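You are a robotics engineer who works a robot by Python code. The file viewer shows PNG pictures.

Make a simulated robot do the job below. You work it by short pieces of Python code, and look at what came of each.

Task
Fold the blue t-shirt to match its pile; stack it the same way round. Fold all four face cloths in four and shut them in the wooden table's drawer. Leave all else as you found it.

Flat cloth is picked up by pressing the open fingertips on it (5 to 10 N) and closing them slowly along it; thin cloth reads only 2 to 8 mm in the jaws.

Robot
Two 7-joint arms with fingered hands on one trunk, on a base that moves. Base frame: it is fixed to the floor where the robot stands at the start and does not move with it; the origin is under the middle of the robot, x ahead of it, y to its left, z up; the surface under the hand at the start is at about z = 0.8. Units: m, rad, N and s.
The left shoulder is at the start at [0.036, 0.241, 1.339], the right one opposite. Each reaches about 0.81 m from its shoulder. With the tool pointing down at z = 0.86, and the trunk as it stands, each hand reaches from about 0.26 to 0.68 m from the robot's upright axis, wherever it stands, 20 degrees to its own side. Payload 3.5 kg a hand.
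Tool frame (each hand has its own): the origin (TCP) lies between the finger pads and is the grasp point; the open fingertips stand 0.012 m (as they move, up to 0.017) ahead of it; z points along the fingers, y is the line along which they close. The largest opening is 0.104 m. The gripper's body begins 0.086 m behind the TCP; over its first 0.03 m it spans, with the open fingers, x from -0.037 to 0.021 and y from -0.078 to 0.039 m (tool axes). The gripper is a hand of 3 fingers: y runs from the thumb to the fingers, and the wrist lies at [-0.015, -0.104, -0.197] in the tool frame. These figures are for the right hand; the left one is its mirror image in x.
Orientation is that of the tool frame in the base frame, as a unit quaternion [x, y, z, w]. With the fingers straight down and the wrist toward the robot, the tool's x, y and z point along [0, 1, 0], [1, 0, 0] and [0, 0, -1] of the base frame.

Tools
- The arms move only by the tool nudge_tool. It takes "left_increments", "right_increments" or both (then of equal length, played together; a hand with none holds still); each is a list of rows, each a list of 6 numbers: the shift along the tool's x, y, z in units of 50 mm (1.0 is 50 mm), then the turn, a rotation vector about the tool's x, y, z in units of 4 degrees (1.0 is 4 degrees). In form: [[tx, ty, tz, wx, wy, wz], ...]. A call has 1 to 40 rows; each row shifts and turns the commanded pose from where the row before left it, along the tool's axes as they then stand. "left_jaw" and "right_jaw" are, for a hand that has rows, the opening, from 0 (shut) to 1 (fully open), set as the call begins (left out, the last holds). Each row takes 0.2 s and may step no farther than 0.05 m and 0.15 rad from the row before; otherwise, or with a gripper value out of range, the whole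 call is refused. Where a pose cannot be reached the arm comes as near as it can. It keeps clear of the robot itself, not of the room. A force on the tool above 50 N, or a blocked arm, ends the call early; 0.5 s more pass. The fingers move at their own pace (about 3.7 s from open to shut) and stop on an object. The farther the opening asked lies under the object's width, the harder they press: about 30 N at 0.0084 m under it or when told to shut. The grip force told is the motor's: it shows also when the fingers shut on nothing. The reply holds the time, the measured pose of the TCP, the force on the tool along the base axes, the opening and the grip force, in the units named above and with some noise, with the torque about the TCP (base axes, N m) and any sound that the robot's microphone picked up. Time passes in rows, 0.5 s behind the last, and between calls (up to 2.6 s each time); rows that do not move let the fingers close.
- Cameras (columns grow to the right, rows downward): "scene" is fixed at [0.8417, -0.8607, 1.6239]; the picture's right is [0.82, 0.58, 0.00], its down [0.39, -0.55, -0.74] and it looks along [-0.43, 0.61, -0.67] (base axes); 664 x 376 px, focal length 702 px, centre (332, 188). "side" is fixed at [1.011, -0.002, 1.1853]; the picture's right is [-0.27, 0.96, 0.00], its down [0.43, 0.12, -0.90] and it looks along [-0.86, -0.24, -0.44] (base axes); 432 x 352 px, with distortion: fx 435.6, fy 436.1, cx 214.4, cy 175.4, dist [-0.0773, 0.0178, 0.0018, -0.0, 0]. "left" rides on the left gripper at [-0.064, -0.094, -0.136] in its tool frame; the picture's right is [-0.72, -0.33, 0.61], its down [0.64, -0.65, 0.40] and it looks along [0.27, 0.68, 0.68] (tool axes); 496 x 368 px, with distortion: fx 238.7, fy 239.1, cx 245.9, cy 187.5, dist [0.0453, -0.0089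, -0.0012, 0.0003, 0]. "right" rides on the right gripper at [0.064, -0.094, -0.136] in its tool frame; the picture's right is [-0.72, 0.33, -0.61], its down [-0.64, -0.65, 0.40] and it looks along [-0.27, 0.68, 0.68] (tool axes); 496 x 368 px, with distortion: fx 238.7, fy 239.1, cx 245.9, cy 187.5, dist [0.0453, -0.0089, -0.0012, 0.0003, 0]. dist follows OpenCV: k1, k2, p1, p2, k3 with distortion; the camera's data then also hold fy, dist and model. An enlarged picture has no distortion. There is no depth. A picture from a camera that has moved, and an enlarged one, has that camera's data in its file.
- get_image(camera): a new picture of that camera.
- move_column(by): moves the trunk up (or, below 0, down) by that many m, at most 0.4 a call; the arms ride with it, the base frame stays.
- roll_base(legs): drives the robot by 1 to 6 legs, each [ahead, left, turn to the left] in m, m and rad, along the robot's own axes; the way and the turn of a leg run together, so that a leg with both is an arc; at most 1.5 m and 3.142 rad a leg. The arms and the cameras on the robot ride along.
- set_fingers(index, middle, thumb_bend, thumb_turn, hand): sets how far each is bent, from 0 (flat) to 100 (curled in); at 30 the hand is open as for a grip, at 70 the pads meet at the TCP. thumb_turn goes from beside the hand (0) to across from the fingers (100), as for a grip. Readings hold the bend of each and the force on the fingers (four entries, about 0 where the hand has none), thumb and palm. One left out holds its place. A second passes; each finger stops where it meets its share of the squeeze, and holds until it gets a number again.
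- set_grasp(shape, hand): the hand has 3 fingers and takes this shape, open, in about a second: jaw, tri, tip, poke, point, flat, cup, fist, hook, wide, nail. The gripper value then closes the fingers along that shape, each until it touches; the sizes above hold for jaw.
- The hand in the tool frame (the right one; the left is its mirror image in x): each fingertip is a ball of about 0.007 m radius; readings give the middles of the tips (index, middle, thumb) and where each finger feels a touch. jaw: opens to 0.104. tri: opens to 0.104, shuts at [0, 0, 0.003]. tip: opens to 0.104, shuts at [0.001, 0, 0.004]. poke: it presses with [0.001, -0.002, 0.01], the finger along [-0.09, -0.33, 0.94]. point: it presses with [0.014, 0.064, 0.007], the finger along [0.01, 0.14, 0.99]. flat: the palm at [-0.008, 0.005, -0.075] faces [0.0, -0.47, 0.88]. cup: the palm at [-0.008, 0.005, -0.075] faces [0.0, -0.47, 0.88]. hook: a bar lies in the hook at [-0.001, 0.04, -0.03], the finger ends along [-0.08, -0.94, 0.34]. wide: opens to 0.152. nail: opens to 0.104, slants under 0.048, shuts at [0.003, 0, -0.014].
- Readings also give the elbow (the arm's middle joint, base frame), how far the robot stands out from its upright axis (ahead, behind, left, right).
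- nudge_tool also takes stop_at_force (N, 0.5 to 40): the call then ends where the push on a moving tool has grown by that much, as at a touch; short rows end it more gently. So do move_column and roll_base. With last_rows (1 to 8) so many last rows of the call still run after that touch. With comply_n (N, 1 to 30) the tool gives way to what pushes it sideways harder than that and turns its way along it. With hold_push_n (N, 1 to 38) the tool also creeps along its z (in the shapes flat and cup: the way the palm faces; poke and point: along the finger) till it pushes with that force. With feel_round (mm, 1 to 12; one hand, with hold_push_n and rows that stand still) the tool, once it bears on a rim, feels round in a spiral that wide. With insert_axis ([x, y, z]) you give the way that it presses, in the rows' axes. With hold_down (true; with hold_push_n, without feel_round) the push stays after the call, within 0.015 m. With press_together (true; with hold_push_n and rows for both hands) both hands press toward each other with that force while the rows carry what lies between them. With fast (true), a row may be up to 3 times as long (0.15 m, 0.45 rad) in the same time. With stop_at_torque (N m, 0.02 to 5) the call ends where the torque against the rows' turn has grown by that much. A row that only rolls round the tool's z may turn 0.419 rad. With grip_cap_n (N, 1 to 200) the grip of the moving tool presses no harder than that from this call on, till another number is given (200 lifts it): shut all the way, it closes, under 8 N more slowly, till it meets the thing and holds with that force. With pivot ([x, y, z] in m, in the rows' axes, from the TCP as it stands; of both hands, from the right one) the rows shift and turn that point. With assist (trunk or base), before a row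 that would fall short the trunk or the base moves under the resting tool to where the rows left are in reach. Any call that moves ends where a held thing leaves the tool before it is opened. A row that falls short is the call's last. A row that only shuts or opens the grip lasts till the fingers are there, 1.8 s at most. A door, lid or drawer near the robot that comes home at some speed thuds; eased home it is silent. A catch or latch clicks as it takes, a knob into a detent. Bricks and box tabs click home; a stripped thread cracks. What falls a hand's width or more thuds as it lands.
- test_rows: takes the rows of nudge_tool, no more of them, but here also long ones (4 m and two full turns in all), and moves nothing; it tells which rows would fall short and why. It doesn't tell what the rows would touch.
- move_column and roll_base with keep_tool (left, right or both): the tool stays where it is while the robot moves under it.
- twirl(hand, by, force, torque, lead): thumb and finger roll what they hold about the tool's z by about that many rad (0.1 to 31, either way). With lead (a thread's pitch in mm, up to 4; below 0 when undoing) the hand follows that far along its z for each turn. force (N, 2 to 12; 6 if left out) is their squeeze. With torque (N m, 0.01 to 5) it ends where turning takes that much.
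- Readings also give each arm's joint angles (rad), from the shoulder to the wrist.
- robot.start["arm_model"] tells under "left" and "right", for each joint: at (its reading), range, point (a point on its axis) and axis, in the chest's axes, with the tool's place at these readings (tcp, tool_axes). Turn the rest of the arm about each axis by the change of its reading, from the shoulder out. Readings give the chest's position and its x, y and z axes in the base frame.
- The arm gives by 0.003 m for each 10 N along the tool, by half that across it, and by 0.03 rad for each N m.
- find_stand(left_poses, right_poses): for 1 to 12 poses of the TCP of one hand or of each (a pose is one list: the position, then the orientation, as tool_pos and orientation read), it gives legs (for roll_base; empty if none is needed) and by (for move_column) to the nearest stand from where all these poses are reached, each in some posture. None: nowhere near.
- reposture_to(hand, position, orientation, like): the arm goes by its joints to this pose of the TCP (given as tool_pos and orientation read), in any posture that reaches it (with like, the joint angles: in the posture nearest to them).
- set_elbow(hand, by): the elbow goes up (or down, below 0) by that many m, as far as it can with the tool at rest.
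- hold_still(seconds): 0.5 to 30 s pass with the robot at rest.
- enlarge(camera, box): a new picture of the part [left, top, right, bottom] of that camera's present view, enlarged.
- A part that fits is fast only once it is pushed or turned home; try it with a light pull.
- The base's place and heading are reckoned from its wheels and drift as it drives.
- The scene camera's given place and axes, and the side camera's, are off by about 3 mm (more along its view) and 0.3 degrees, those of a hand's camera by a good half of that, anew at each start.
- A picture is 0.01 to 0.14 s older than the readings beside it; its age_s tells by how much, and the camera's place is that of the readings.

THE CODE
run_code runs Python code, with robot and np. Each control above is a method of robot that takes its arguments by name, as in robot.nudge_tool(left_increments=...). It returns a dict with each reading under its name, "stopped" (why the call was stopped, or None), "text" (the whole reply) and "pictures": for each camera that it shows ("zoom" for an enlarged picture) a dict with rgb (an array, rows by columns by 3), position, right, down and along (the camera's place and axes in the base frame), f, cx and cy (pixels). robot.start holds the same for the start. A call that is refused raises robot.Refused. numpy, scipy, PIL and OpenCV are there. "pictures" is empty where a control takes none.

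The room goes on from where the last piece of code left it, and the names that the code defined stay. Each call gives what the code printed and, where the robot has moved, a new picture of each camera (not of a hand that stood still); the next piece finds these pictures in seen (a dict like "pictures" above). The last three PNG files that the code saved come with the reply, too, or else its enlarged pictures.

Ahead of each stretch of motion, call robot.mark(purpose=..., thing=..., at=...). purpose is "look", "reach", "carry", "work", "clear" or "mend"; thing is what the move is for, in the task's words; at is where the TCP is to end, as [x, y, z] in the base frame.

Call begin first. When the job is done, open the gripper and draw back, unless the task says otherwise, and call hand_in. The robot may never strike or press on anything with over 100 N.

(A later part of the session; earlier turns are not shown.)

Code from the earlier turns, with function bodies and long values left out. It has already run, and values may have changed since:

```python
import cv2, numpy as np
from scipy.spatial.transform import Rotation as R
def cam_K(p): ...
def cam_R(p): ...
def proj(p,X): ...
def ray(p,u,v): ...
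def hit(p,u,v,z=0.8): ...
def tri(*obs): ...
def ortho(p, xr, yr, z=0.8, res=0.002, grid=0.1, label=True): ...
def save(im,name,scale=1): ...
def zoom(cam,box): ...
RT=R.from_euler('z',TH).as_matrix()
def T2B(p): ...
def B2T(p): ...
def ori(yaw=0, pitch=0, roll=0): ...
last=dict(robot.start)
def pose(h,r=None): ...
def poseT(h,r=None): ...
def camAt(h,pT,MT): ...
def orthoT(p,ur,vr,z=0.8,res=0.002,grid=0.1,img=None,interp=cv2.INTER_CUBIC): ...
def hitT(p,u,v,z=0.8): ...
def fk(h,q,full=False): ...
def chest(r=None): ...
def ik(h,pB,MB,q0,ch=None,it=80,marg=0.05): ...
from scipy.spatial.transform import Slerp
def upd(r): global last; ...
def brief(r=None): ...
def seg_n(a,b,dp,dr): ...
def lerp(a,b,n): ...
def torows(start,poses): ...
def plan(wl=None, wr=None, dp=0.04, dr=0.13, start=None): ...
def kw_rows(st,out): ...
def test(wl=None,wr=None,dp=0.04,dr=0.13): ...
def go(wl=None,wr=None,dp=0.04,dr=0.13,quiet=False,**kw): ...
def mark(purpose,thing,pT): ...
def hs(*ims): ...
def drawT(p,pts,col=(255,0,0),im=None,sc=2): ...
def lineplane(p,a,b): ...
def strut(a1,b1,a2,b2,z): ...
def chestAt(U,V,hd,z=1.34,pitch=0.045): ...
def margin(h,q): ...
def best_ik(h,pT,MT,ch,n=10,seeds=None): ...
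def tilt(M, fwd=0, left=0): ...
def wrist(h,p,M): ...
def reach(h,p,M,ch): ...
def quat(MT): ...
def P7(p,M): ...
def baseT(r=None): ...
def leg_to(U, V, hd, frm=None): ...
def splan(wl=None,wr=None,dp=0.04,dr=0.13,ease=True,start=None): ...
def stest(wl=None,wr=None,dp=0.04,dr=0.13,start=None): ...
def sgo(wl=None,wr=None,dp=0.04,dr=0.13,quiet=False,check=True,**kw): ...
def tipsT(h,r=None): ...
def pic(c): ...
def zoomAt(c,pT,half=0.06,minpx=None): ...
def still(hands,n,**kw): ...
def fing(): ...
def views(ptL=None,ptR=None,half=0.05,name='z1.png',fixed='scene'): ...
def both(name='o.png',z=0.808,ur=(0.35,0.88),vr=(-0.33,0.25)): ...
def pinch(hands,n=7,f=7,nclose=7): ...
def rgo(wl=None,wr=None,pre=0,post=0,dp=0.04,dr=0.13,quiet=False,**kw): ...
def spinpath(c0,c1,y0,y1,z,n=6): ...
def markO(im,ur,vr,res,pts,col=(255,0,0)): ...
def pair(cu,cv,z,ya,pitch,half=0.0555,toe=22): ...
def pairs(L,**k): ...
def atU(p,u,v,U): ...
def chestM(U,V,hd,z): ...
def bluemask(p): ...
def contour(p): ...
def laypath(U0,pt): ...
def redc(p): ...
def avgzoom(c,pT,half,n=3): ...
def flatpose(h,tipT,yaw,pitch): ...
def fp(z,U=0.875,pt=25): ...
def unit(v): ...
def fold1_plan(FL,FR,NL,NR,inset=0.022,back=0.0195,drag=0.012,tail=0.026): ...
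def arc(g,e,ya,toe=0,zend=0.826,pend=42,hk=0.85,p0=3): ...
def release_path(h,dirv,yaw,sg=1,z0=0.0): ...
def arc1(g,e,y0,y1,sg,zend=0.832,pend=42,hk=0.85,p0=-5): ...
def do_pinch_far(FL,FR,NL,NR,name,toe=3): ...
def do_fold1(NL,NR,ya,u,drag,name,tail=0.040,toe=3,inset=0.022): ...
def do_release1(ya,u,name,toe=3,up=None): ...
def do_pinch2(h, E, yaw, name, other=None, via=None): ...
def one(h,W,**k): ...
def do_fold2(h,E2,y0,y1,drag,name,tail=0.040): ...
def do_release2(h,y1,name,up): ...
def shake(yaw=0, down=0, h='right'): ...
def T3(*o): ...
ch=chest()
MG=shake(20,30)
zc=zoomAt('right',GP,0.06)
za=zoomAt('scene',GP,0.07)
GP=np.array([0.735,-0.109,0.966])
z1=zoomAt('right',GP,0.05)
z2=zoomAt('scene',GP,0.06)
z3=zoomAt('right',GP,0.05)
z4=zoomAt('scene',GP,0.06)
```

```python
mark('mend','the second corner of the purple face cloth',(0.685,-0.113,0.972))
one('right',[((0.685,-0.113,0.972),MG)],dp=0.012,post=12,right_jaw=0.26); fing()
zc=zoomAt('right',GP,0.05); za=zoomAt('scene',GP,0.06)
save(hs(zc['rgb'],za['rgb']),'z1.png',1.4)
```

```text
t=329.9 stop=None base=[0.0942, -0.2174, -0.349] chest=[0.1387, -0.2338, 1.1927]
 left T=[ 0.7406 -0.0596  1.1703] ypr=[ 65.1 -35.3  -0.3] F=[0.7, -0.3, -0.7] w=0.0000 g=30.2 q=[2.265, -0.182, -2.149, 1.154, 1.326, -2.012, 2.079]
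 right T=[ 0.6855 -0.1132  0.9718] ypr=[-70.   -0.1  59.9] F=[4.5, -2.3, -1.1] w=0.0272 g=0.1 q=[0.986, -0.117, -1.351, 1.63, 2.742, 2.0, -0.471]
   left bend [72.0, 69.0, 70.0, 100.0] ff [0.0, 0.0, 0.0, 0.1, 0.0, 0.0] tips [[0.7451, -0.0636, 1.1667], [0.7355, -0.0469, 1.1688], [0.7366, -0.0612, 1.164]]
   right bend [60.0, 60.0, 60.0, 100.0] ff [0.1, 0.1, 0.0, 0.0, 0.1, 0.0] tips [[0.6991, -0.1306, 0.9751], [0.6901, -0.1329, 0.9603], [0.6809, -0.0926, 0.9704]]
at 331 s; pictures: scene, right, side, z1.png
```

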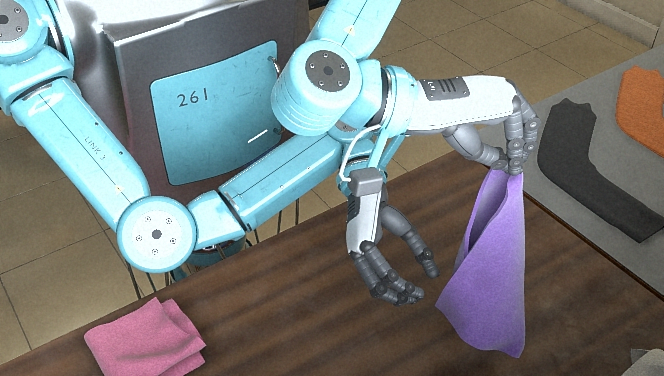

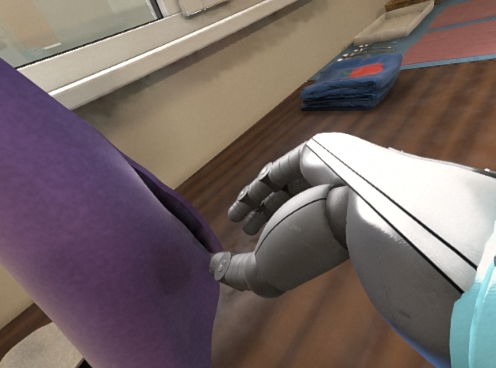

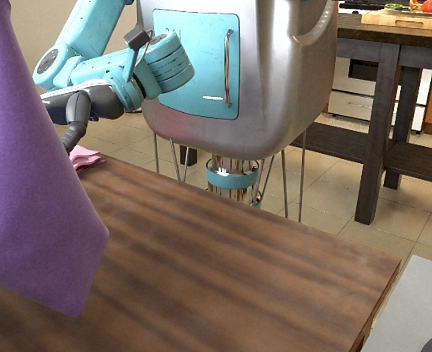

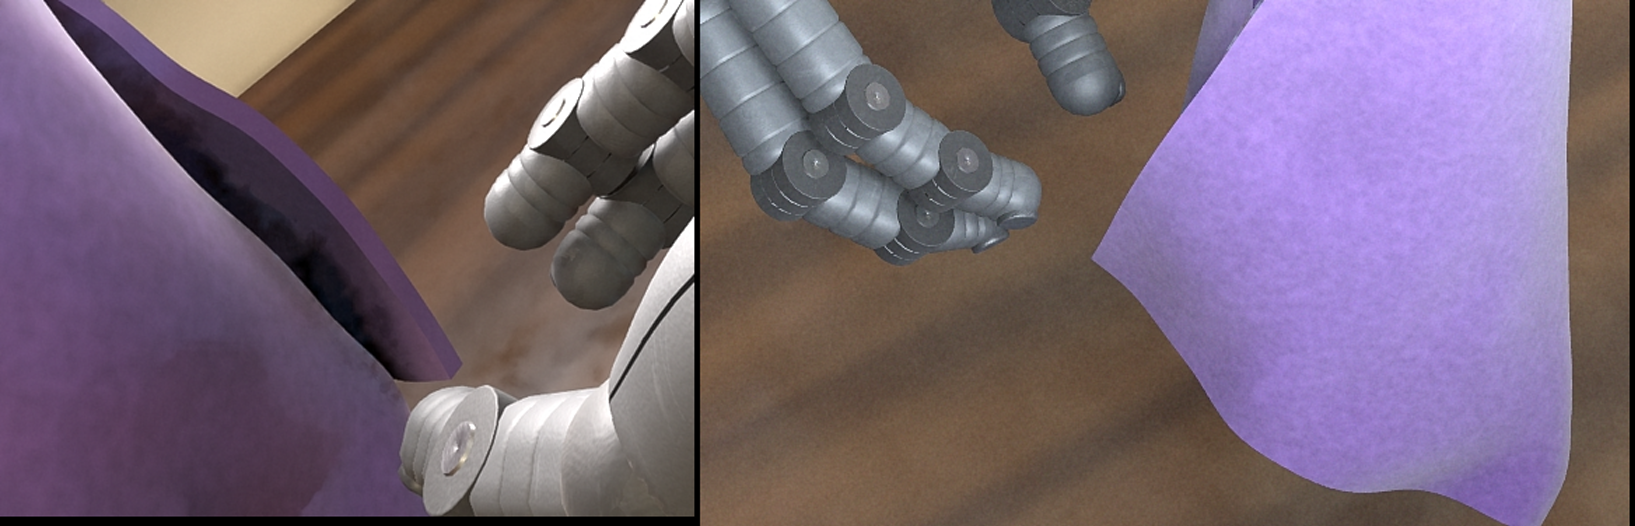

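```python
import inspect
print(brief())
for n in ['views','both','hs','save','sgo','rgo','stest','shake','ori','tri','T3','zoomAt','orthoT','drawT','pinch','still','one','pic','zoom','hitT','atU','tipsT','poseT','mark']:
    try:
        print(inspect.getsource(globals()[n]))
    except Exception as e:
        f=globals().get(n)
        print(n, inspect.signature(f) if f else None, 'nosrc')
```

```text
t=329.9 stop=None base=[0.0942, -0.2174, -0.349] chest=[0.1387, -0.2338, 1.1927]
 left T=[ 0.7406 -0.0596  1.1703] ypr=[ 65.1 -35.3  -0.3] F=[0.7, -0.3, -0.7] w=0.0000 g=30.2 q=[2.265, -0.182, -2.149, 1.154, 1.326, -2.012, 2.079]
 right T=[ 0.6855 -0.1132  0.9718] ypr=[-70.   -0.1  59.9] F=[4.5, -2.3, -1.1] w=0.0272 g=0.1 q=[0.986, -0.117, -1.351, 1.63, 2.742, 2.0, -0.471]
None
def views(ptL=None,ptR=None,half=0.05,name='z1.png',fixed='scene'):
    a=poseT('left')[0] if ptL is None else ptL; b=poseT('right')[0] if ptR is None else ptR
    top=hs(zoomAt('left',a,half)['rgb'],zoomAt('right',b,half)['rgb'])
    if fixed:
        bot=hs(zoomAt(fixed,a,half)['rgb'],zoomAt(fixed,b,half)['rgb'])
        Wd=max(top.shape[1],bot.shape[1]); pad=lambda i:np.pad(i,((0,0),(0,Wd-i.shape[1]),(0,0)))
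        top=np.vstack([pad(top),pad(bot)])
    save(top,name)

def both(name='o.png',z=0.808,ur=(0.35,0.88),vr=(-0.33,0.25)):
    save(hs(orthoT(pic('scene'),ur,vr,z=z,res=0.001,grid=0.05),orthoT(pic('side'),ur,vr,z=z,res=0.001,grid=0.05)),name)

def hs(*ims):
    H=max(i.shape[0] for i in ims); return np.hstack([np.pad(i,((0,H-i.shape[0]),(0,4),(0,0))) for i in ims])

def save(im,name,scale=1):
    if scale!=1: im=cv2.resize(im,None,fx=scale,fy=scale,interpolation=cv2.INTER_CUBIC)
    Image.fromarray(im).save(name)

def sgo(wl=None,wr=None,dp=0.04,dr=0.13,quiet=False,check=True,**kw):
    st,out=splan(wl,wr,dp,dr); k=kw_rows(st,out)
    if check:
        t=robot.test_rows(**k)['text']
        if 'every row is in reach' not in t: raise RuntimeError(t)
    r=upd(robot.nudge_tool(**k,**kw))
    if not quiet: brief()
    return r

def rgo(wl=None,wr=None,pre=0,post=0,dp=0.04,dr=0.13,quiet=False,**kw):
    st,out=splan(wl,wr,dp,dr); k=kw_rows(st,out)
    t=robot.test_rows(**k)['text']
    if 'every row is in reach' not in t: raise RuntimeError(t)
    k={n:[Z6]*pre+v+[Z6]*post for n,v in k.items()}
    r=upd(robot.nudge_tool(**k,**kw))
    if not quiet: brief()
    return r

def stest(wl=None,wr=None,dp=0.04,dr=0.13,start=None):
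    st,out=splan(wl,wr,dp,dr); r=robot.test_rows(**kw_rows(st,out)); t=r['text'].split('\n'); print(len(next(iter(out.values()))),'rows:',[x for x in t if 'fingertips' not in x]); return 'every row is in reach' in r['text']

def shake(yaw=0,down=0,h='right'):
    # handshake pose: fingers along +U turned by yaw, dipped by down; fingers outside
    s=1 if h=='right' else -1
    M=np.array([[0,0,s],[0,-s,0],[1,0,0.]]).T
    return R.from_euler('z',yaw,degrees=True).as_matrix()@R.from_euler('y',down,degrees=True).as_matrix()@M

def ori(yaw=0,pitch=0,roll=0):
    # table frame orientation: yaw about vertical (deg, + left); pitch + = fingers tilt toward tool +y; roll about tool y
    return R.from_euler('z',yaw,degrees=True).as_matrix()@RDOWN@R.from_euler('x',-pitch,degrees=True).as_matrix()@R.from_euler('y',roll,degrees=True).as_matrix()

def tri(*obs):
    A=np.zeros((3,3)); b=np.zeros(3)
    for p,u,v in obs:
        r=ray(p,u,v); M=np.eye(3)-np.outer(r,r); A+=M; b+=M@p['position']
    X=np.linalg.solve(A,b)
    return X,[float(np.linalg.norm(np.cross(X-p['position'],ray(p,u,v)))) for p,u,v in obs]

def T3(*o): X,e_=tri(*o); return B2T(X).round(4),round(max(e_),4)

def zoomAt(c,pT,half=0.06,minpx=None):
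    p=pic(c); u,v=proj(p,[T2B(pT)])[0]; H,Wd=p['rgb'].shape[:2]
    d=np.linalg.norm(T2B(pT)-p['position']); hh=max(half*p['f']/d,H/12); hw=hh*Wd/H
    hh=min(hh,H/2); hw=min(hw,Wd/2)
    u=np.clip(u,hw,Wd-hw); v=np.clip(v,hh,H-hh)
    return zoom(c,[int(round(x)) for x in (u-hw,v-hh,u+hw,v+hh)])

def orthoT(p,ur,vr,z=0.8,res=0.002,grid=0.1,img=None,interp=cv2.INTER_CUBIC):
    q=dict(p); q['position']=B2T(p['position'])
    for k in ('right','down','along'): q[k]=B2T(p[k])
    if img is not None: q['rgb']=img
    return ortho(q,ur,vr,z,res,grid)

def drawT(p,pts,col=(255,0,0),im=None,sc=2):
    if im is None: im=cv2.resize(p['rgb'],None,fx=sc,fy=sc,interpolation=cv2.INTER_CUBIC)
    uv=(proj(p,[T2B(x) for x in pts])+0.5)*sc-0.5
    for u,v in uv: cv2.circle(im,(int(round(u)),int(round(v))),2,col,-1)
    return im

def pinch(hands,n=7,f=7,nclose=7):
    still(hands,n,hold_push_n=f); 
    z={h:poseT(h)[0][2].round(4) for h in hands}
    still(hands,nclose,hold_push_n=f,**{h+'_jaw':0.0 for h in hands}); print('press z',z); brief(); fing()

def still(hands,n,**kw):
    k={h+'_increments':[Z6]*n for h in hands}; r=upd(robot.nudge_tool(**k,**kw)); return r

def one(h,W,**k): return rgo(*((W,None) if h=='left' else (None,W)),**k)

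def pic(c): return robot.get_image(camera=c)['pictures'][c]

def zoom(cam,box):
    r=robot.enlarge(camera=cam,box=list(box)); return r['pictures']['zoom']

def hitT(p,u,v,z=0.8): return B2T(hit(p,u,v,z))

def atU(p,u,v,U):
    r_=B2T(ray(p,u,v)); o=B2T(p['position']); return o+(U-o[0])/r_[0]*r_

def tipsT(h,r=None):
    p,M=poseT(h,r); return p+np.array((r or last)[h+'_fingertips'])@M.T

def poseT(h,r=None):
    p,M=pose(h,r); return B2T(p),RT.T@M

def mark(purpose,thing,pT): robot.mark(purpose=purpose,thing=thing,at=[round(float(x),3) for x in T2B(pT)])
at 331 s; pictures: none, as the robot has not moved
```

```python
P={c:pic(c) for c in ['scene','side','left','right']}
save(hs(P['scene']['rgb'],P['side']['rgb']),'a.png',1.6)
save(hs(P['left']['rgb'],P['right']['rgb']),'b.png',1.7)
a=zoomAt('scene',[0.73,-0.08,1.03],0.17); b=zoomAt('side',[0.73,-0.08,1.03],0.17)
save(hs(a['rgb'],b['rgb']),'c.png',1.4)
print(robot.get_image(camera='scene')['text'][:600])
```

```text
taken
at 337 s; pictures: a.png, b.png, c.png
```

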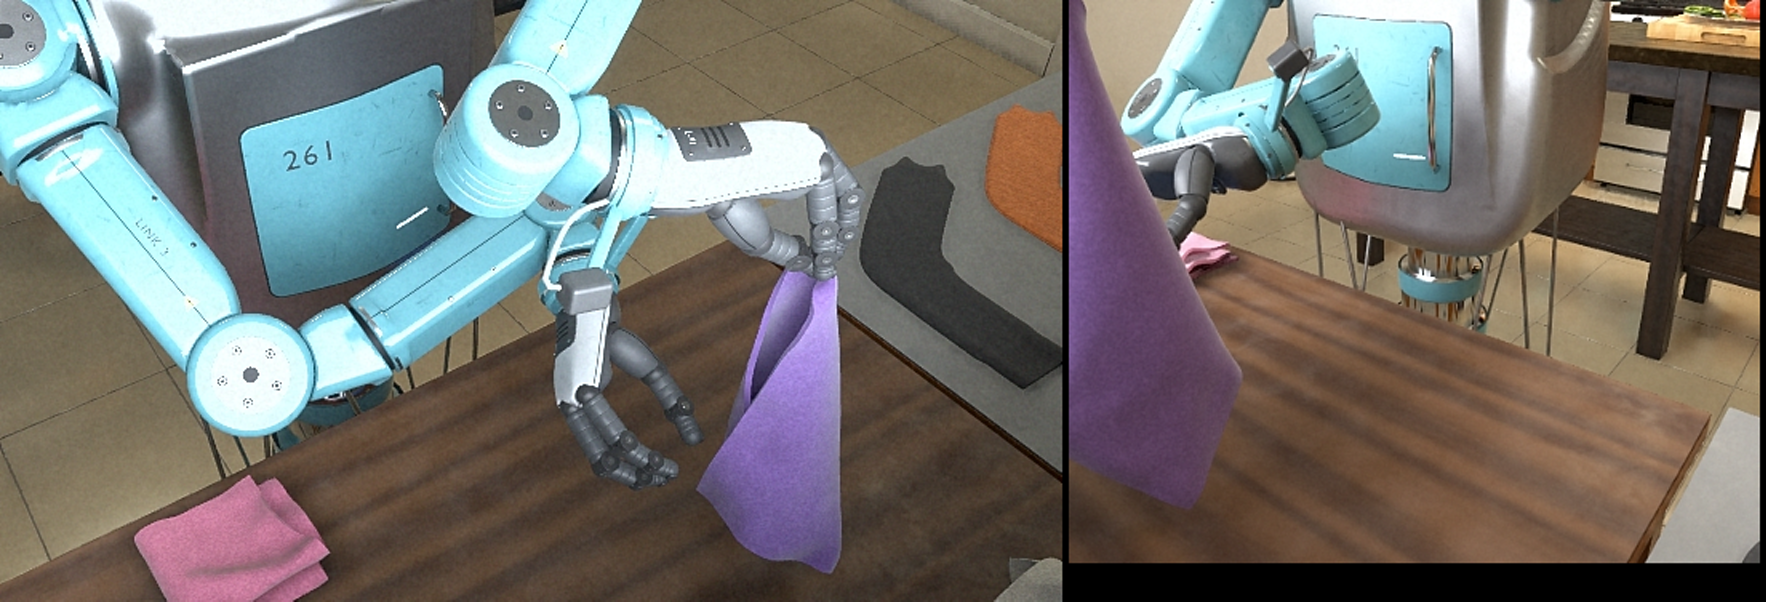

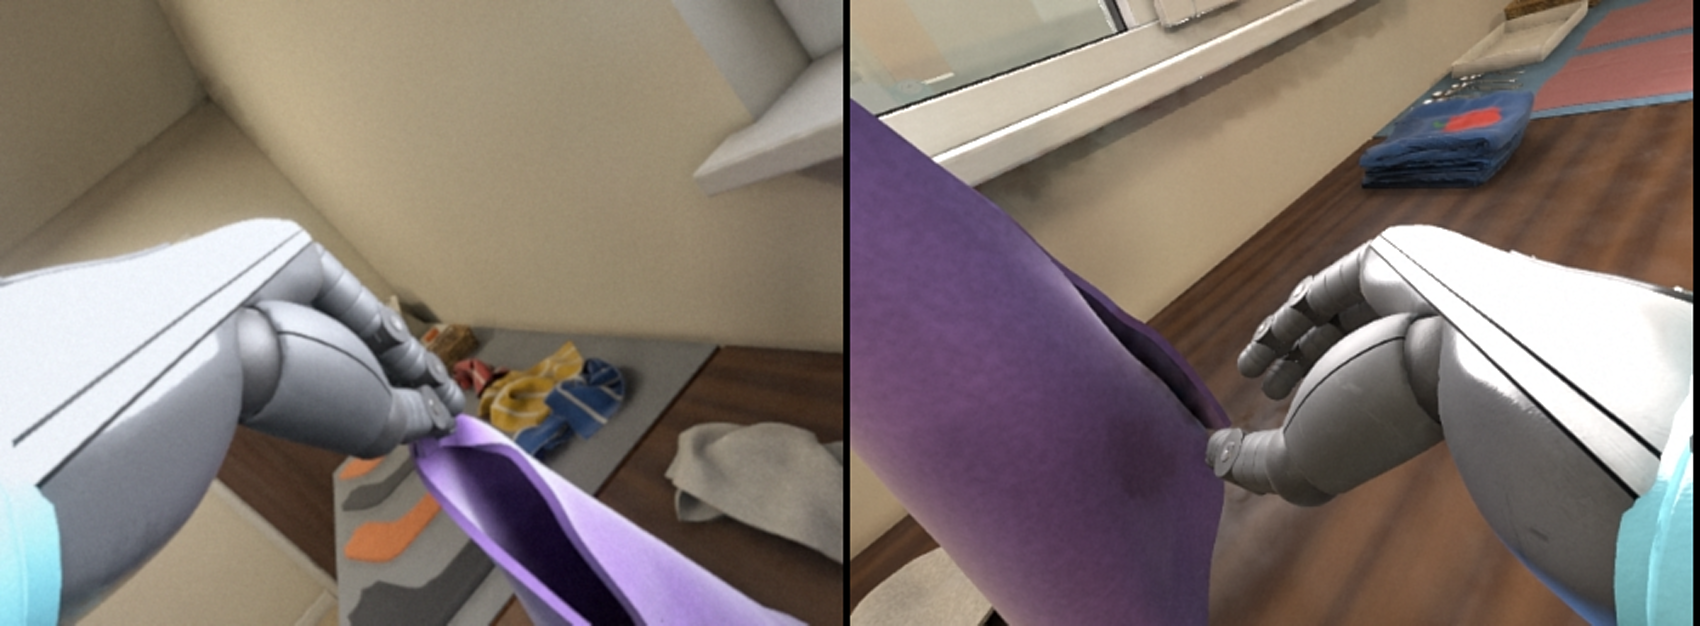

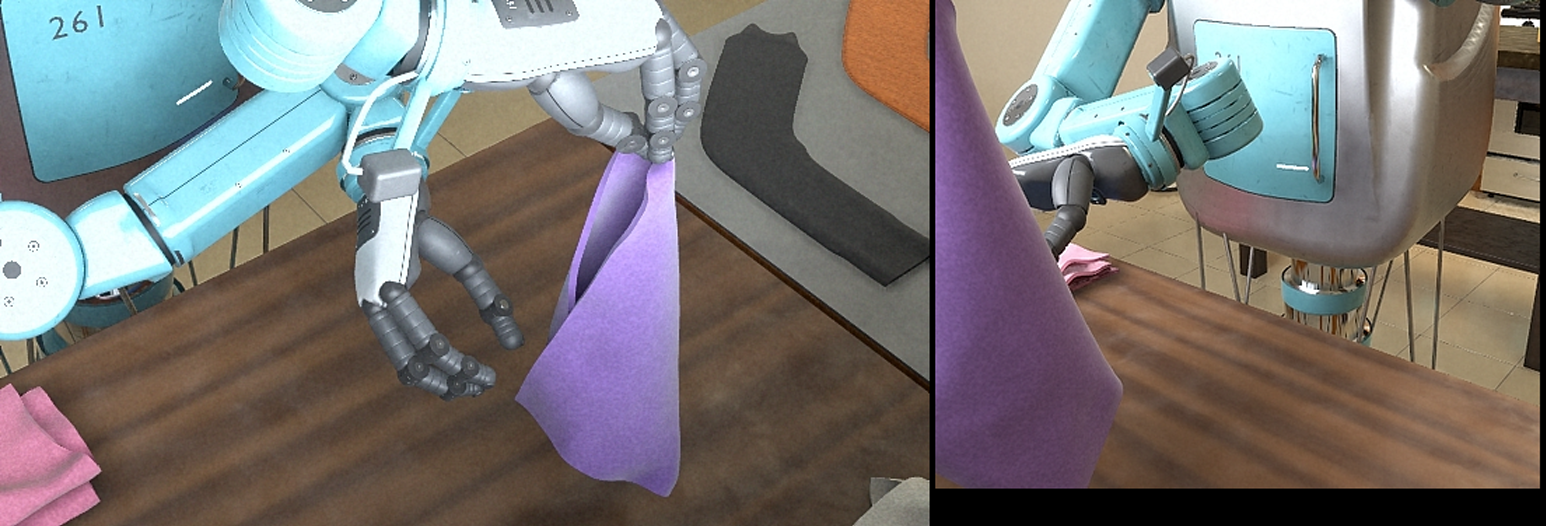

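```python
a=zoom('right',[110,130,290,340]); b=zoomAt('scene',[0.705,-0.10,0.97],0.06)
save(hs(a['rgb'],b['rgb']),'a.png',1.6)
print(tipsT('right'))
print(a['rgb'].shape,b['rgb'].shape)
pr=pic('right'); print(B2T(pr['position']))
im=drawT(pr,[[0.708,-0.100,0.948],[0.716,-0.106,0.98],[0.721,-0.104,1.0],[0.729,-0.098,1.027]]+list(tipsT('right')),sc=3)
save(im,'b.png')
```

```text
[[ 0.69911953 -0.13059596  0.97513063]
 [ 0.6900536  -0.13286627  0.96028931]
 [ 0.68087896 -0.09255148  0.97038205]]
(369, 496, 3) (376, 664, 3)
[ 0.57385433 -0.05355096  1.0958    ]
at 341 s; pictures: a.png, b.png
```

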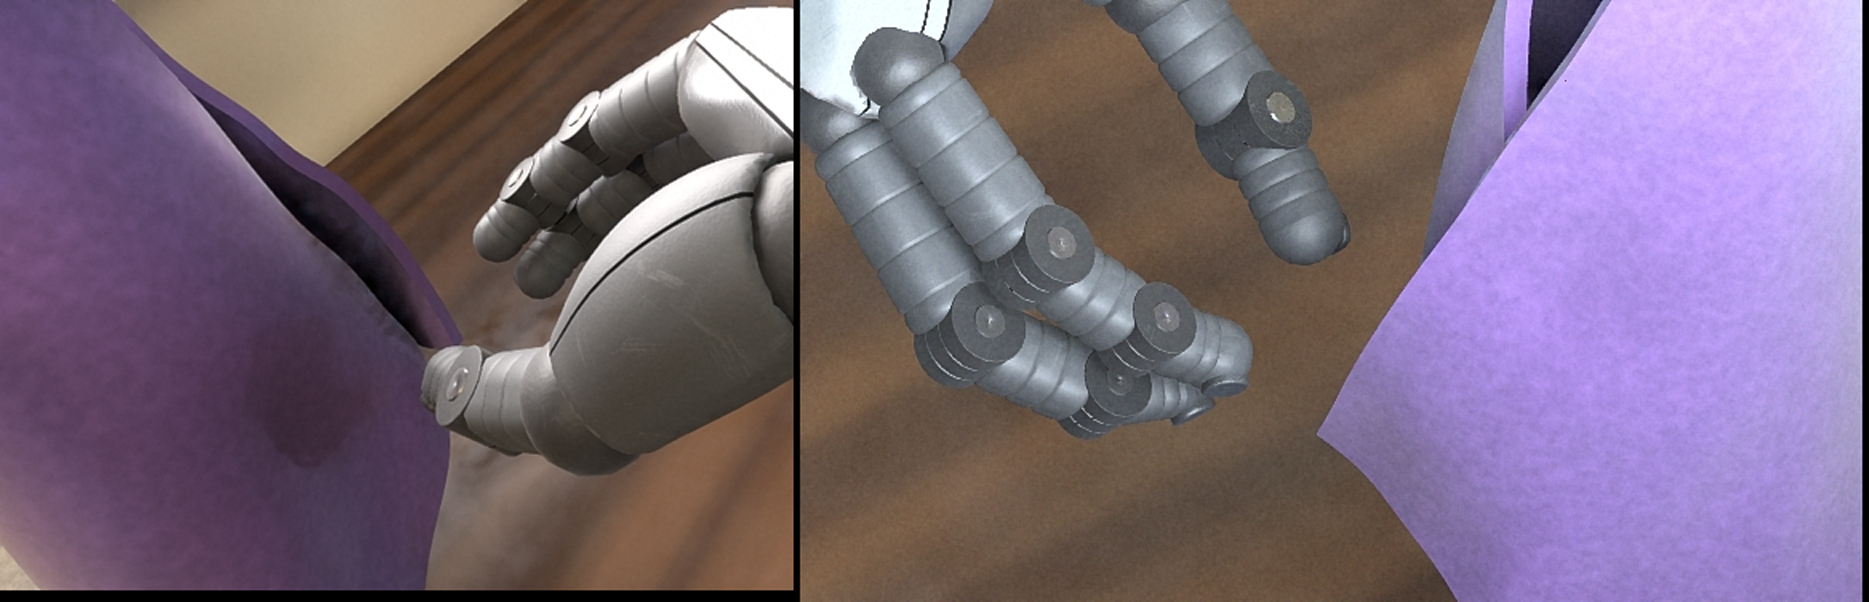

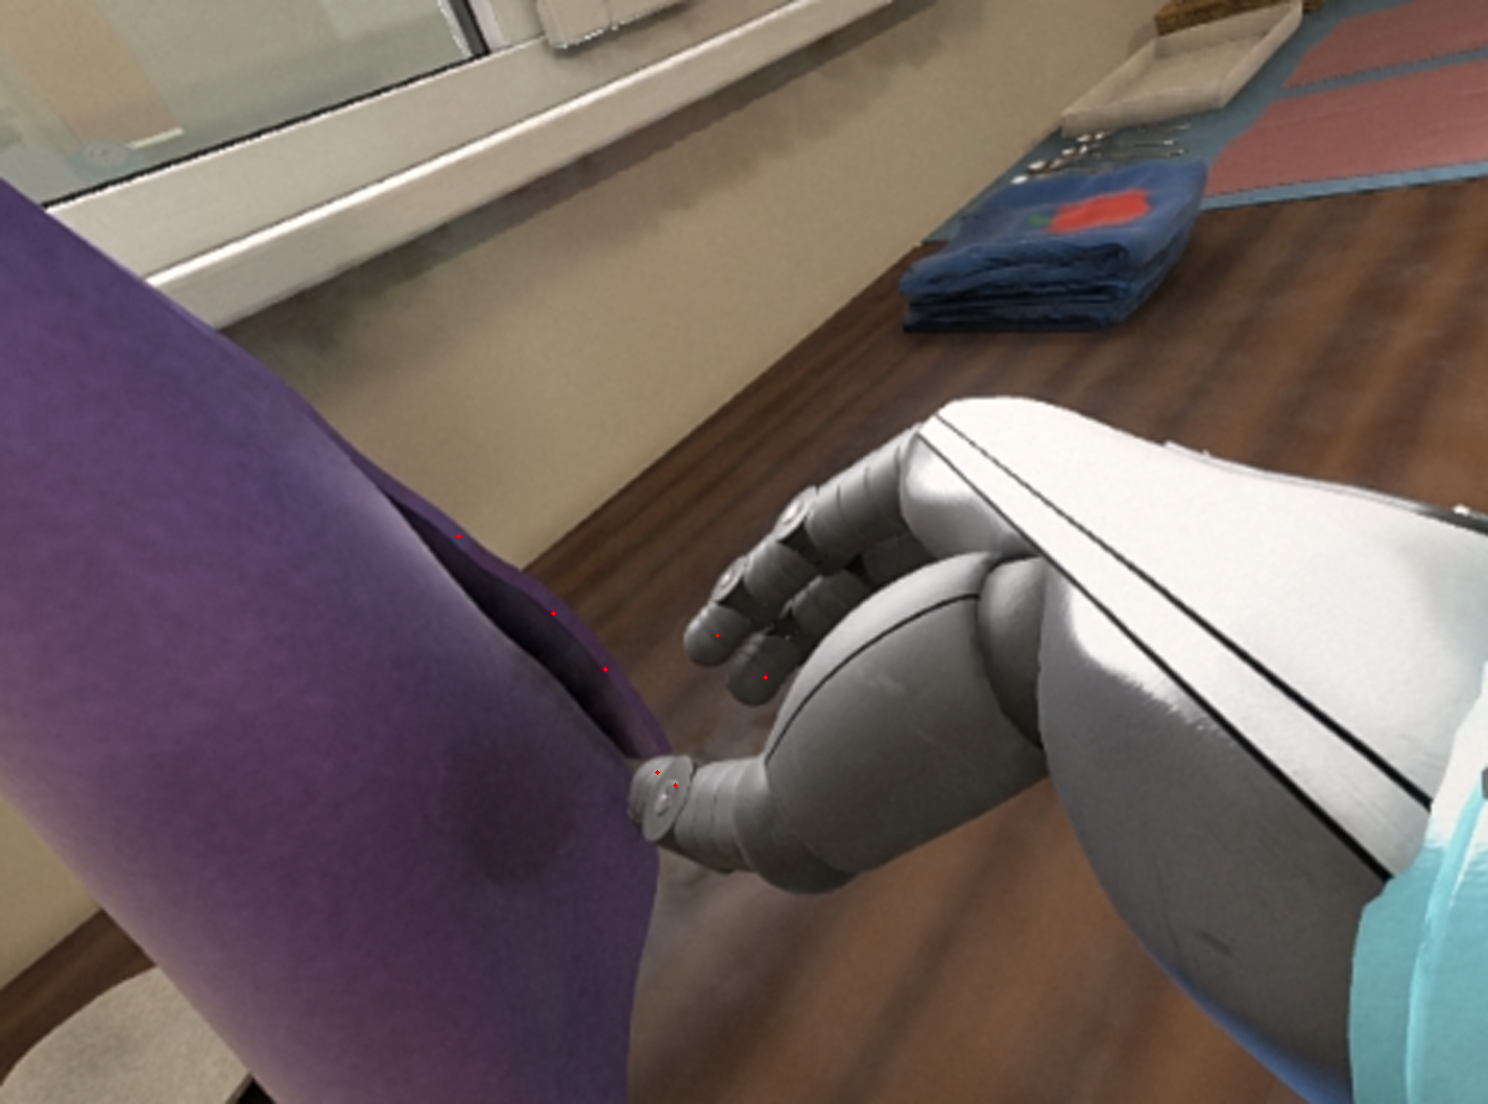

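```python
MG=shake(20,30)
mark('mend','a second corner of the purple cloth',(0.724,-0.112,0.963))
one('right',[((0.724,-0.112,0.963),MG)],dp=0.012)
print(tipsT('right'))
a=zoom('right',[110,130,290,340]); b=zoomAt('scene',[0.72,-0.10,0.97],0.06)
save(hs(a['rgb'],b['rgb']),'a.png',1.6)
```

```text
t=342.1 stop=None base=[0.0942, -0.2174, -0.349] chest=[0.1388, -0.2338, 1.1924]
 left T=[ 0.7405 -0.0597  1.1703] ypr=[ 65.1 -35.3  -0.3] F=[0.8, -0.1, -0.5] w=0.0000 g=29.5 q=[2.265, -0.182, -2.149, 1.154, 1.326, -2.014, 2.079]
 right T=[ 0.7235 -0.1115  0.9632] ypr=[-70.   -0.1  59.8] F=[3.8, -1.6, -1.0] w=0.0272 g=0.1 q=[1.021, -0.129, -1.318, 1.485, 2.779, 1.873, -0.45]
[[ 0.73712949 -0.12882565  0.96652374]
 [ 0.72804965 -0.13110103  0.95169171]
 [ 0.71888447 -0.09078279  0.96177929]]
at 343 s; pictures: scene, right, side, a.png
```

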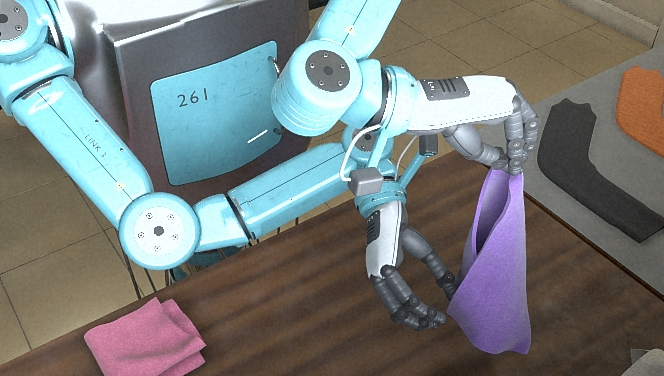

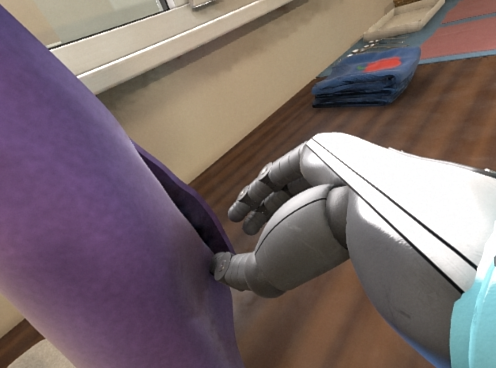

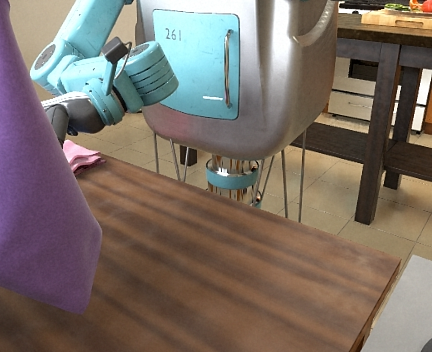

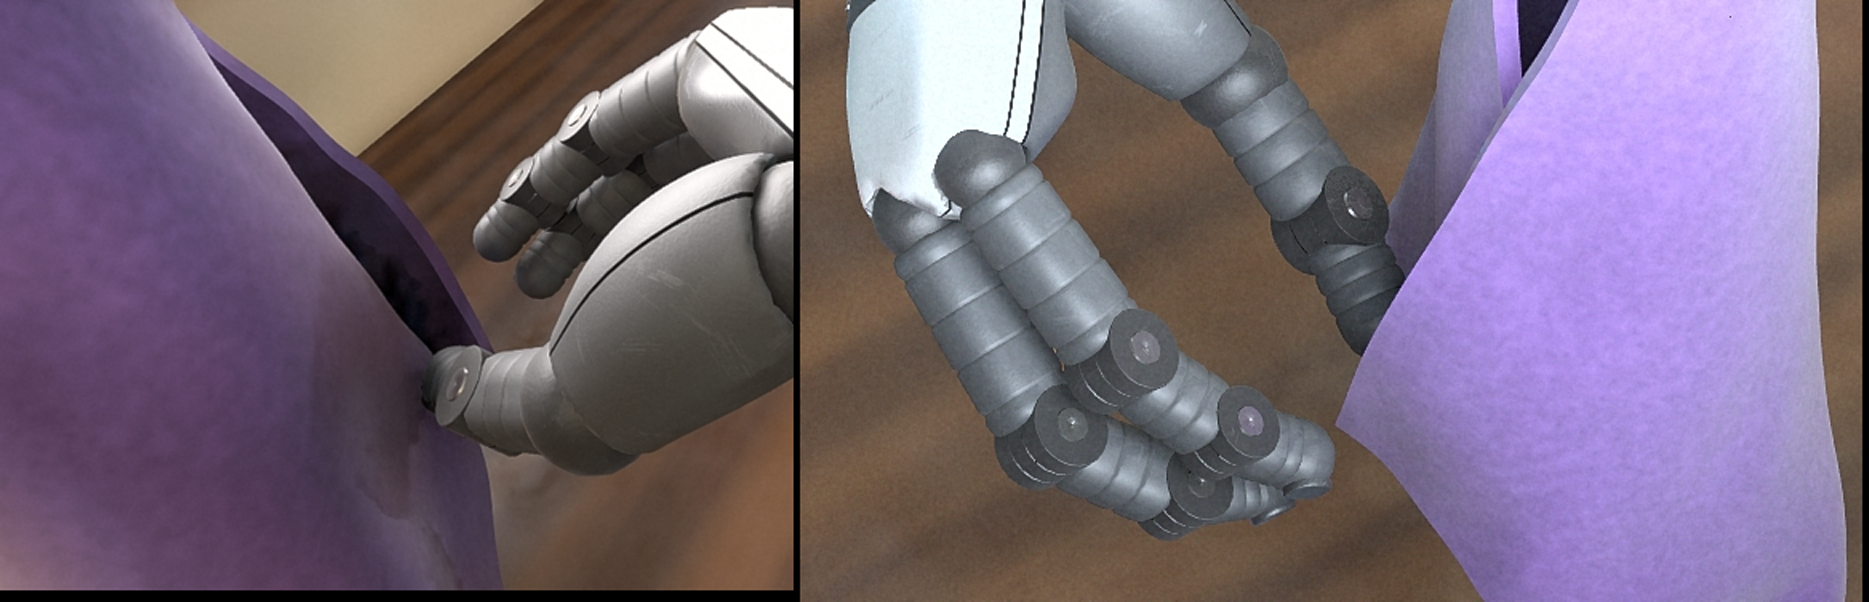

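```python
def edge_tri(pa,uvs,pb,poly):
    # for each pixel in pa, the point on its ray whose projection into pb lies nearest to the polyline
    poly=np.array(poly,float); dens=np.vstack([np.linspace(poly[i],poly[i+1],60) for i in range(len(poly)-1)]); out=[]
    for u,v in uvs:
        r=ray(pa,u,v); s=np.linspace(0.1,1.3,2400); X=pa['position']+s[:,None]*r
        ok=(X-pb['position'])@pb['along']>0.03; X=X[ok]; q=proj(pb,X)
        d=np.linalg.norm(q[:,None]-dens[None],axis=2).min(1); i=d.argmin(); out.append((B2T(X[i]).round(4),round(float(d[i]),1)))
    return out
S=lambda x,y:((x-800)/1.6,y/1.6); Rr_=lambda x,y:(x/1.6,y/1.6)
poly=[Rr_(*x) for x in [(200,35),(280,92),(340,145),(385,182),(425,235),(465,305),(495,352),(520,400)]]
for o in edge_tri(b,[S(1337,424),S(1362,355),S(1405,280),S(1450,205),S(1500,120),S(1560,20)],a,poly): print(o)
im=cv2.resize(b['rgb'],None,fx=2,fy=2,interpolation=cv2.INTER_CUBIC)
save(drawT(b,list(tipsT('right')),im=im),'a.png')
```

```text
(array([ 0.7324, -0.1061,  0.9489]), 0.2)
(array([ 0.7369, -0.1076,  0.9759]), 0.3)
(array([ 0.7434, -0.107 ,  1.0043]), 0.2)
(array([ 0.746 , -0.1015,  1.0245]), 0.3)
(array([ 0.748 , -0.0947,  1.0453]), 0.6)
(array([ 0.7436, -0.078 ,  1.0577]), 53.5)
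at 343 s; pictures: a.png
```

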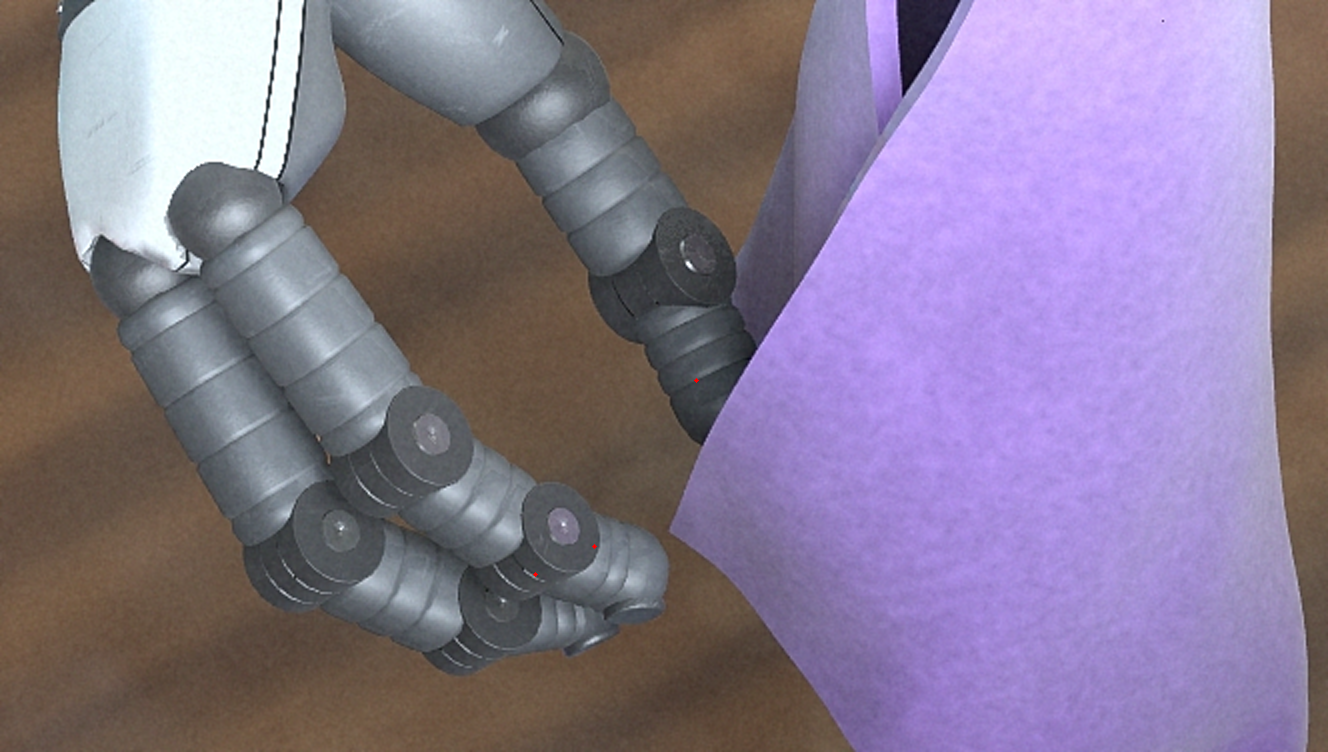

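```python
print(T3((P['scene'],519,357),(P['side'],75.6,317)))
print(last.keys())
print(robot.start['arm_model']['left'].keys() if isinstance(robot.start['arm_model']['left'],dict) else '')
print(robot.start['arm_model']['right'])
```

```text
(array([0.7622, 0.0063, 0.8241]), 0.0153)
dict_keys(['stopped', 'text', 'time', 'left_tool_pos', 'left_orientation', 'left_force', 'left_ft_torque', 'left_gripper_width', 'left_grasp_force', 'left_shape', 'left_bend', 'left_finger forces', 'left_fingertips', 'left_joint angles', 'left_elbow', 'right_tool_pos', 'right_orientation', 'right_force', 'right_ft_torque', 'right_gripper_width', 'right_grasp_force', 'right_shape', 'right_bend', 'right_finger forces', 'right_fingertips', 'right_joint angles', 'right_elbow', 'trunk travel left (down, up)', 'robot x, y, heading', 'stands out', 'chest position', 'chest axes', 'pictures', 'arm_model', "left joints allow a turn about the tool's z of", "right joints allow a turn about the tool's z of", 'left_mean force', 'right_mean force', 'right_touch', 'right hand out of reach, approached as far as the arm can', 'left_touch'])
dict_keys(['at', 'range', 'point', 'axis', 'slides', 'tcp', 'tool_axes'])
{'at': [-0.4969, 0.76882, 0.19809, 2.26596, 0.52569, -1.06151, 0.39497], 'range': [[-1.15192, 2.96706], [-0.40143, 2.56563], [-2.56563, 2.56563], [0.03491, 2.51327], [-2.86234, 2.86234], [-2.00713, 2.00713], [-3.00197, 3.00197]], 'point': [[0.02, -0.1735, 0.0], [0.02, -0.2405, 0.0], [-0.011, -0.3034, -0.0572], [-0.0567, -0.4543, -0.2005], [0.0358, -0.4422, -0.2086], [0.2121, -0.3785, -0.1824], [0.2471, -0.3784, -0.2248]], 'axis': [[0.0, -1.0, 0.0], [-0.8791, 0.0, 0.4767], [-0.3426, -0.6952, -0.6319], [0.152, -0.7047, 0.693], [0.9314, 0.3367, 0.1381], [0.2974, -0.923, 0.2443], [0.6372, 0.0013, -0.7707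]], 'slides': [False, False, False, False, False, False, False], 'tcp': [0.3253, -0.3631, -0.3747], 'tool_axes': [[-0.0009, 1.0, 0.001], [0.999, 0.0008, 0.045], [0.045, 0.001, -0.999]]}
at 343 s; pictures: none, as the robot has not moved
```

```python
def chain(h,W,ch,q0,n=6):
    q=np.array(q0); out=[]
    for i,(p,M) in enumerate(W):
        if i==0: seq=[(p,M)]
        else:
            p0,M0=W[i-1]; sl=Slerp([0,1],R.from_matrix([M0,M])); seq=[(np.array(p0)+(np.array(p)-p0)*t,sl(t).as_matrix()) for t in np.linspace(0,1,n+1)[1:]]
        em=0
        for pp,MM in seq:
            q,e=ik(h,T2B(pp),RT@MM,q,ch); em=max(em,e)
        _,_,pts,_=fk(h,q,True); el=B2T(ch[0]+ch[1]@pts[3])
        print(np.round(p,3),'err %.4f'%em,'q',q.round(2),'elbow',el.round(2),'wrist',wrist(h,p,M).round(2))
    return q
print(baseT(), last['trunk travel left (down, up)'])
for zc in (1.192,1.34):
    ch=chestM(-0.03,-0.172,0,zc); print('chest z',zc)
    p0=poseT('left')[0]+[-0.193,0,zc-1.192]
    chain('left',[(p0,poseT('left')[1]),((0.52,-0.2,1.19),ori(45,30)),((0.6,-0.13,1.07),ori(45,20)),((0.72,-0.02,0.85),ori(45,5)),((0.72,-0.02,0.82),ori(45,-10))],ch,last['left_joint angles'])
```

```text
(np.float64(0.16317429615023454), np.float64(-0.17178634717542474), np.float64(0.10377294993427352)) [-0.286, 0.468]
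chest z 1.192
[ 0.548 -0.06   1.17 ] err 0.0000 q [ 2.28 -0.21 -2.22  1.13  1.4  -1.96  2.07] elbow [ 0.28 -0.02  1.34] wrist [ 0.45 -0.23  1.27]
[ 0.52 -0.2   1.19] err 0.0032 q [ 2.24 -0.35 -1.87  1.05  1.19 -1.95  1.89] elbow [ 0.27 -0.06  1.32] wrist [ 0.38 -0.32  1.31]
[ 0.6  -0.13  1.07] err 0.0000 q [ 1.99 -0.17 -1.98  1.01  1.12 -1.68  1.9 ] elbow [ 0.32 -0.01  1.26] wrist [ 0.47 -0.24  1.22]
[ 0.72 -0.02  0.85] err 0.0470 q [ 1.45 -0.21 -2.21  0.08  1.39 -1.    1.41] elbow [ 0.31 -0.02  1.1 ] wrist [ 0.62 -0.1   1.04]
[ 0.72 -0.02  0.82] err 0.0731 q [ 1.45 -0.14 -2.3   0.08  1.82 -1.    1.21] elbow [0.31 0.   1.1 ] wrist [ 0.66 -0.06  1.03]
chest z 1.34
[ 0.548 -0.06   1.318] err 0.0000 q [ 2.12 -0.24 -2.21  0.97  1.3  -1.94  1.98] elbow [ 0.27 -0.02  1.46] wrist [ 0.45 -0.23  1.42]
[ 0.52 -0.2   1.19] err 0.0035 q [ 1.74 -0.35 -1.87  1.02  0.84 -1.94  2.02] elbow [ 0.28 -0.06  1.36] wrist [ 0.38 -0.32  1.31]
[ 0.6  -0.13  1.07] err 0.0001 q [ 1.5  -0.28 -1.94  0.65  0.79 -1.52  1.89] elbow [ 0.29 -0.04  1.3 ] wrist [ 0.47 -0.24  1.22]
[ 0.72 -0.02  0.85] err 0.1171 q [ 1.29 -0.07 -2.52  0.43  1.37 -0.78  1.87] elbow [0.28 0.03 1.22] wrist [ 0.62 -0.1   1.04]
[ 0.72 -0.02  0.82] err 0.1457 q [ 1.28  0.   -2.51  0.43  1.73 -0.7   1.59] elbow [0.29 0.05 1.22] wrist [ 0.66 -0.06  1.03]
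at 343 s; pictures: none, as the robot has not moved
```

```python
ch=chest()
p0,M0=poseT('left')
chain('left',[(p0,M0),((0.61,-0.21,1.18),ori(45,25)),((0.69,-0.14,1.07),ori(45,20)),((0.76,-0.09,0.95),ori(42,12)),((0.81,-0.05,0.85),ori(40,5)),((0.82,-0.04,0.82),ori(40,-5))],ch,last['left_joint angles'])
print()
for p,M in [((0.56,-0.45,1.0),ori(20,10)),((0.6,-0.45,0.98),ori(30,5))]:
    o=best_ik('right',p,M,ch)
    for m,q,el in o[:3]: print(round(m,2),q.round(2),el.round(2))
    print()
```

```text
[ 0.741 -0.06   1.17 ] err 0.0000 q [ 2.31 -0.21 -2.23  1.15  1.42 -1.96  2.09] elbow [ 0.48 -0.02  1.34] wrist [ 0.64 -0.23  1.27]
[ 0.61 -0.21  1.18] err 0.0000 q [ 2.52 -0.34 -1.87  1.41  1.64 -1.95  2.22] elbow [ 0.43 -0.06  1.38] wrist [ 0.47 -0.33  1.31]
[ 0.69 -0.14  1.07] err 0.0000 q [ 2.29 -0.16 -2.1   1.53  1.46 -1.7   2.29] elbow [ 0.48 -0.    1.34] wrist [ 0.56 -0.25  1.22]
[ 0.76 -0.09  0.95] err 0.0000 q [ 2.02 -0.05 -2.27  1.38  1.28 -1.39  2.21] elbow [0.52 0.03 1.26] wrist [ 0.64 -0.17  1.12]
[ 0.81 -0.05  0.85] err 0.0001 q [ 1.75 -0.01 -2.33  1.02  1.24 -1.13  1.99] elbow [0.53 0.05 1.18] wrist [ 0.71 -0.12  1.04]
[ 0.82 -0.04  0.82] err 0.0001 q [ 1.63  0.   -2.24  0.76  1.39 -1.04  1.68] elbow [0.53 0.05 1.15] wrist [ 0.74 -0.08  1.03]


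0.23 [-0.28  2.06  0.1   2.28  1.14 -0.36  0.75] [ 0.32 -0.68  1.31]
0.23 [ 0.52  1.29 -0.34  2.28  1.2  -1.08  0.3 ] [ 0.29 -0.7   1.11]
0.23 [ 0.42  1.15 -0.16  2.28  1.17 -1.22  0.24] [ 0.29 -0.69  1.08]
at 343 s; pictures: none, as the robot has not moved
```

```python
def repost(h,p,M,like):
    r=upd(robot.reposture_to(hand=h,position=[float(x) for x in T2B(p)],orientation=[float(x) for x in R.from_matrix(RT@M).as_quat()],like=[float(x) for x in like])); brief(); return r
pR=(0.66,-0.52,0.98); MR=ori(5,5)
o=best_ik('right',pR,MR,chest(),seeds=[np.array([0.5,1.0,-0.3,2.0,0.8,-1.1,0.3])])
for m,q,el in o[:5]: print(round(m,2),q.round(2),el.round(2))
qR,e=ik('right',T2B(pR),RT@MR,np.array([0.4,0.9,-0.2,2.0,0.7,-1.1,0.3]),chest()); print(qR.round(2),e)
# joint-space preview from a withdrawn pose
pw=(0.67,-0.20,0.985); qw,e=ik('right',T2B(pw),RT@MG,last['right_joint angles'],chest()); print(qw.round(2),e)
ch=chest()
for t in np.linspace(0,1,9):
    p,M=fk('right',qw+(qR-qw)*t); print(round(t,2),B2T(ch[0]+ch[1]@p).round(3))
```

```text
0.41 [ 0.5   0.93 -0.08  2.11  0.85 -1.46  0.4 ] [ 0.32 -0.65  1.03]
0.41 [-0.5   1.94  0.39  2.11  1.02 -0.66  1.04] [ 0.32 -0.69  1.27]
0.41 [-0.48  1.95  0.37  2.11  1.02 -0.65  1.05] [ 0.32 -0.69  1.27]
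0.41 [ 0.51  1.01 -0.15  2.11  0.88 -1.4   0.46] [ 0.32 -0.67  1.05]
0.41 [ 0.54  1.08 -0.21  2.11  0.91 -1.34  0.5 ] [ 0.31 -0.67  1.06]
[ 0.51  0.99 -0.13  2.11  0.87 -1.41  0.44] 1.0593645446623103e-05
[ 0.72  0.07 -1.11  2.    2.49  1.95 -0.79] 5.650717001585314e-06
0.0 [ 0.67  -0.2    0.985]
0.12 [ 0.723 -0.228  1.067]
0.25 [ 0.732 -0.246  1.147]
0.38 [ 0.712 -0.243  1.194]
0.5 [ 0.688 -0.23   1.19 ]
0.62 [ 0.678 -0.235  1.138]
0.75 [ 0.682 -0.284  1.063]
0.88 [ 0.683 -0.386  1.   ]
1.0 [ 0.66 -0.52  0.98]
at 343 s; pictures: none, as the robot has not moved
```

```python
W=[((0.685,-0.135,0.968),MG),((0.665,-0.25,0.97),shake(20,30)),((0.67,-0.42,0.96),shake(20,30))]
qw=chain('right',[poseT('right')]+W,chest(),last['right_joint angles'])
for t in np.linspace(0,1,9):
    p,M=fk('right',qw+(qR-qw)*t); print(round(t,2),B2T(ch[0]+ch[1]@p).round(3))
if stest(None,W):
    mark('clear','the purple cloth',pR)
    one('right',W,dp=0.04)
    repost('right',pR,MR,qR)
```

```text
[ 0.723 -0.111  0.963] err 0.0000 q [ 1.02 -0.13 -1.32  1.48  2.78  1.87 -0.45] elbow [ 0.46 -0.35  1.01] wrist [ 0.52 -0.07  1.05]
[ 0.685 -0.135  0.968] err 0.0001 q [ 0.86 -0.08 -1.24  1.71  2.59  1.95 -0.6 ] elbow [ 0.44 -0.36  0.97] wrist [ 0.48 -0.1   1.05]
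[ 0.665 -0.25   0.97 ] err 0.0000 q [ 0.73  0.27 -1.14  2.13  2.59  1.95 -0.7 ] elbow [ 0.41 -0.47  0.95] wrist [ 0.46 -0.21  1.06]
[ 0.67 -0.42  0.96] err 0.0002 q [ 0.41  0.76 -0.71  2.35  2.81  1.57 -0.7 ] elbow [ 0.32 -0.61  0.97] wrist [ 0.47 -0.38  1.05]
0.0 [ 0.67 -0.42  0.96]
0.12 [ 0.706 -0.404  1.062]
0.25 [ 0.7   -0.371  1.145]
0.38 [ 0.673 -0.329  1.183]
0.5 [ 0.648 -0.294  1.17 ]
0.62 [ 0.642 -0.289  1.117]
0.75 [ 0.652 -0.328  1.052]
0.88 [ 0.665 -0.411  1.001]
1.0 [ 0.66 -0.52  0.98]
9 rows: ['every row is in reach']
t=347.9 stop=None base=[0.0943, -0.2174, -0.349] chest=[0.1388, -0.2337, 1.1927]
 left T=[ 0.7407 -0.0595  1.1702] ypr=[ 65.1 -35.3  -0.3] F=[0.7, 0.1, -0.5] w=0.0000 g=30.0 q=[2.265, -0.182, -2.149, 1.154, 1.326, -2.012, 2.08]
 right T=[ 0.6693 -0.4205  0.9596] ypr=[-70.3   0.1  59.9] F=[4.0, -1.4, -1.3] w=0.0272 g=0.0 q=[0.253, 0.578, -0.496, 2.349, 2.742, 1.492, -0.918]
t=352.8 stop=None base=[0.0942, -0.2174, -0.349] chest=[0.1387, -0.2337, 1.1928]
 left T=[ 0.7405 -0.0597  1.1704] ypr=[ 65.1 -35.3  -0.3] F=[1.2, 0.2, -0.1] w=0.0000 g=2.6 q=[2.265, -0.182, -2.149, 1.154, 1.326, -2.012, 2.079]
 right T=[ 0.66   -0.5199  0.9804] ypr=[ 5.1 -5.2 -0.1] F=[1.1, 0.0, -0.2] w=0.0272 g=0.1 q=[0.503, 0.993, -0.131, 2.108, 0.874, -1.407, 0.445]
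at 353 s; pictures: scene, right, side
```

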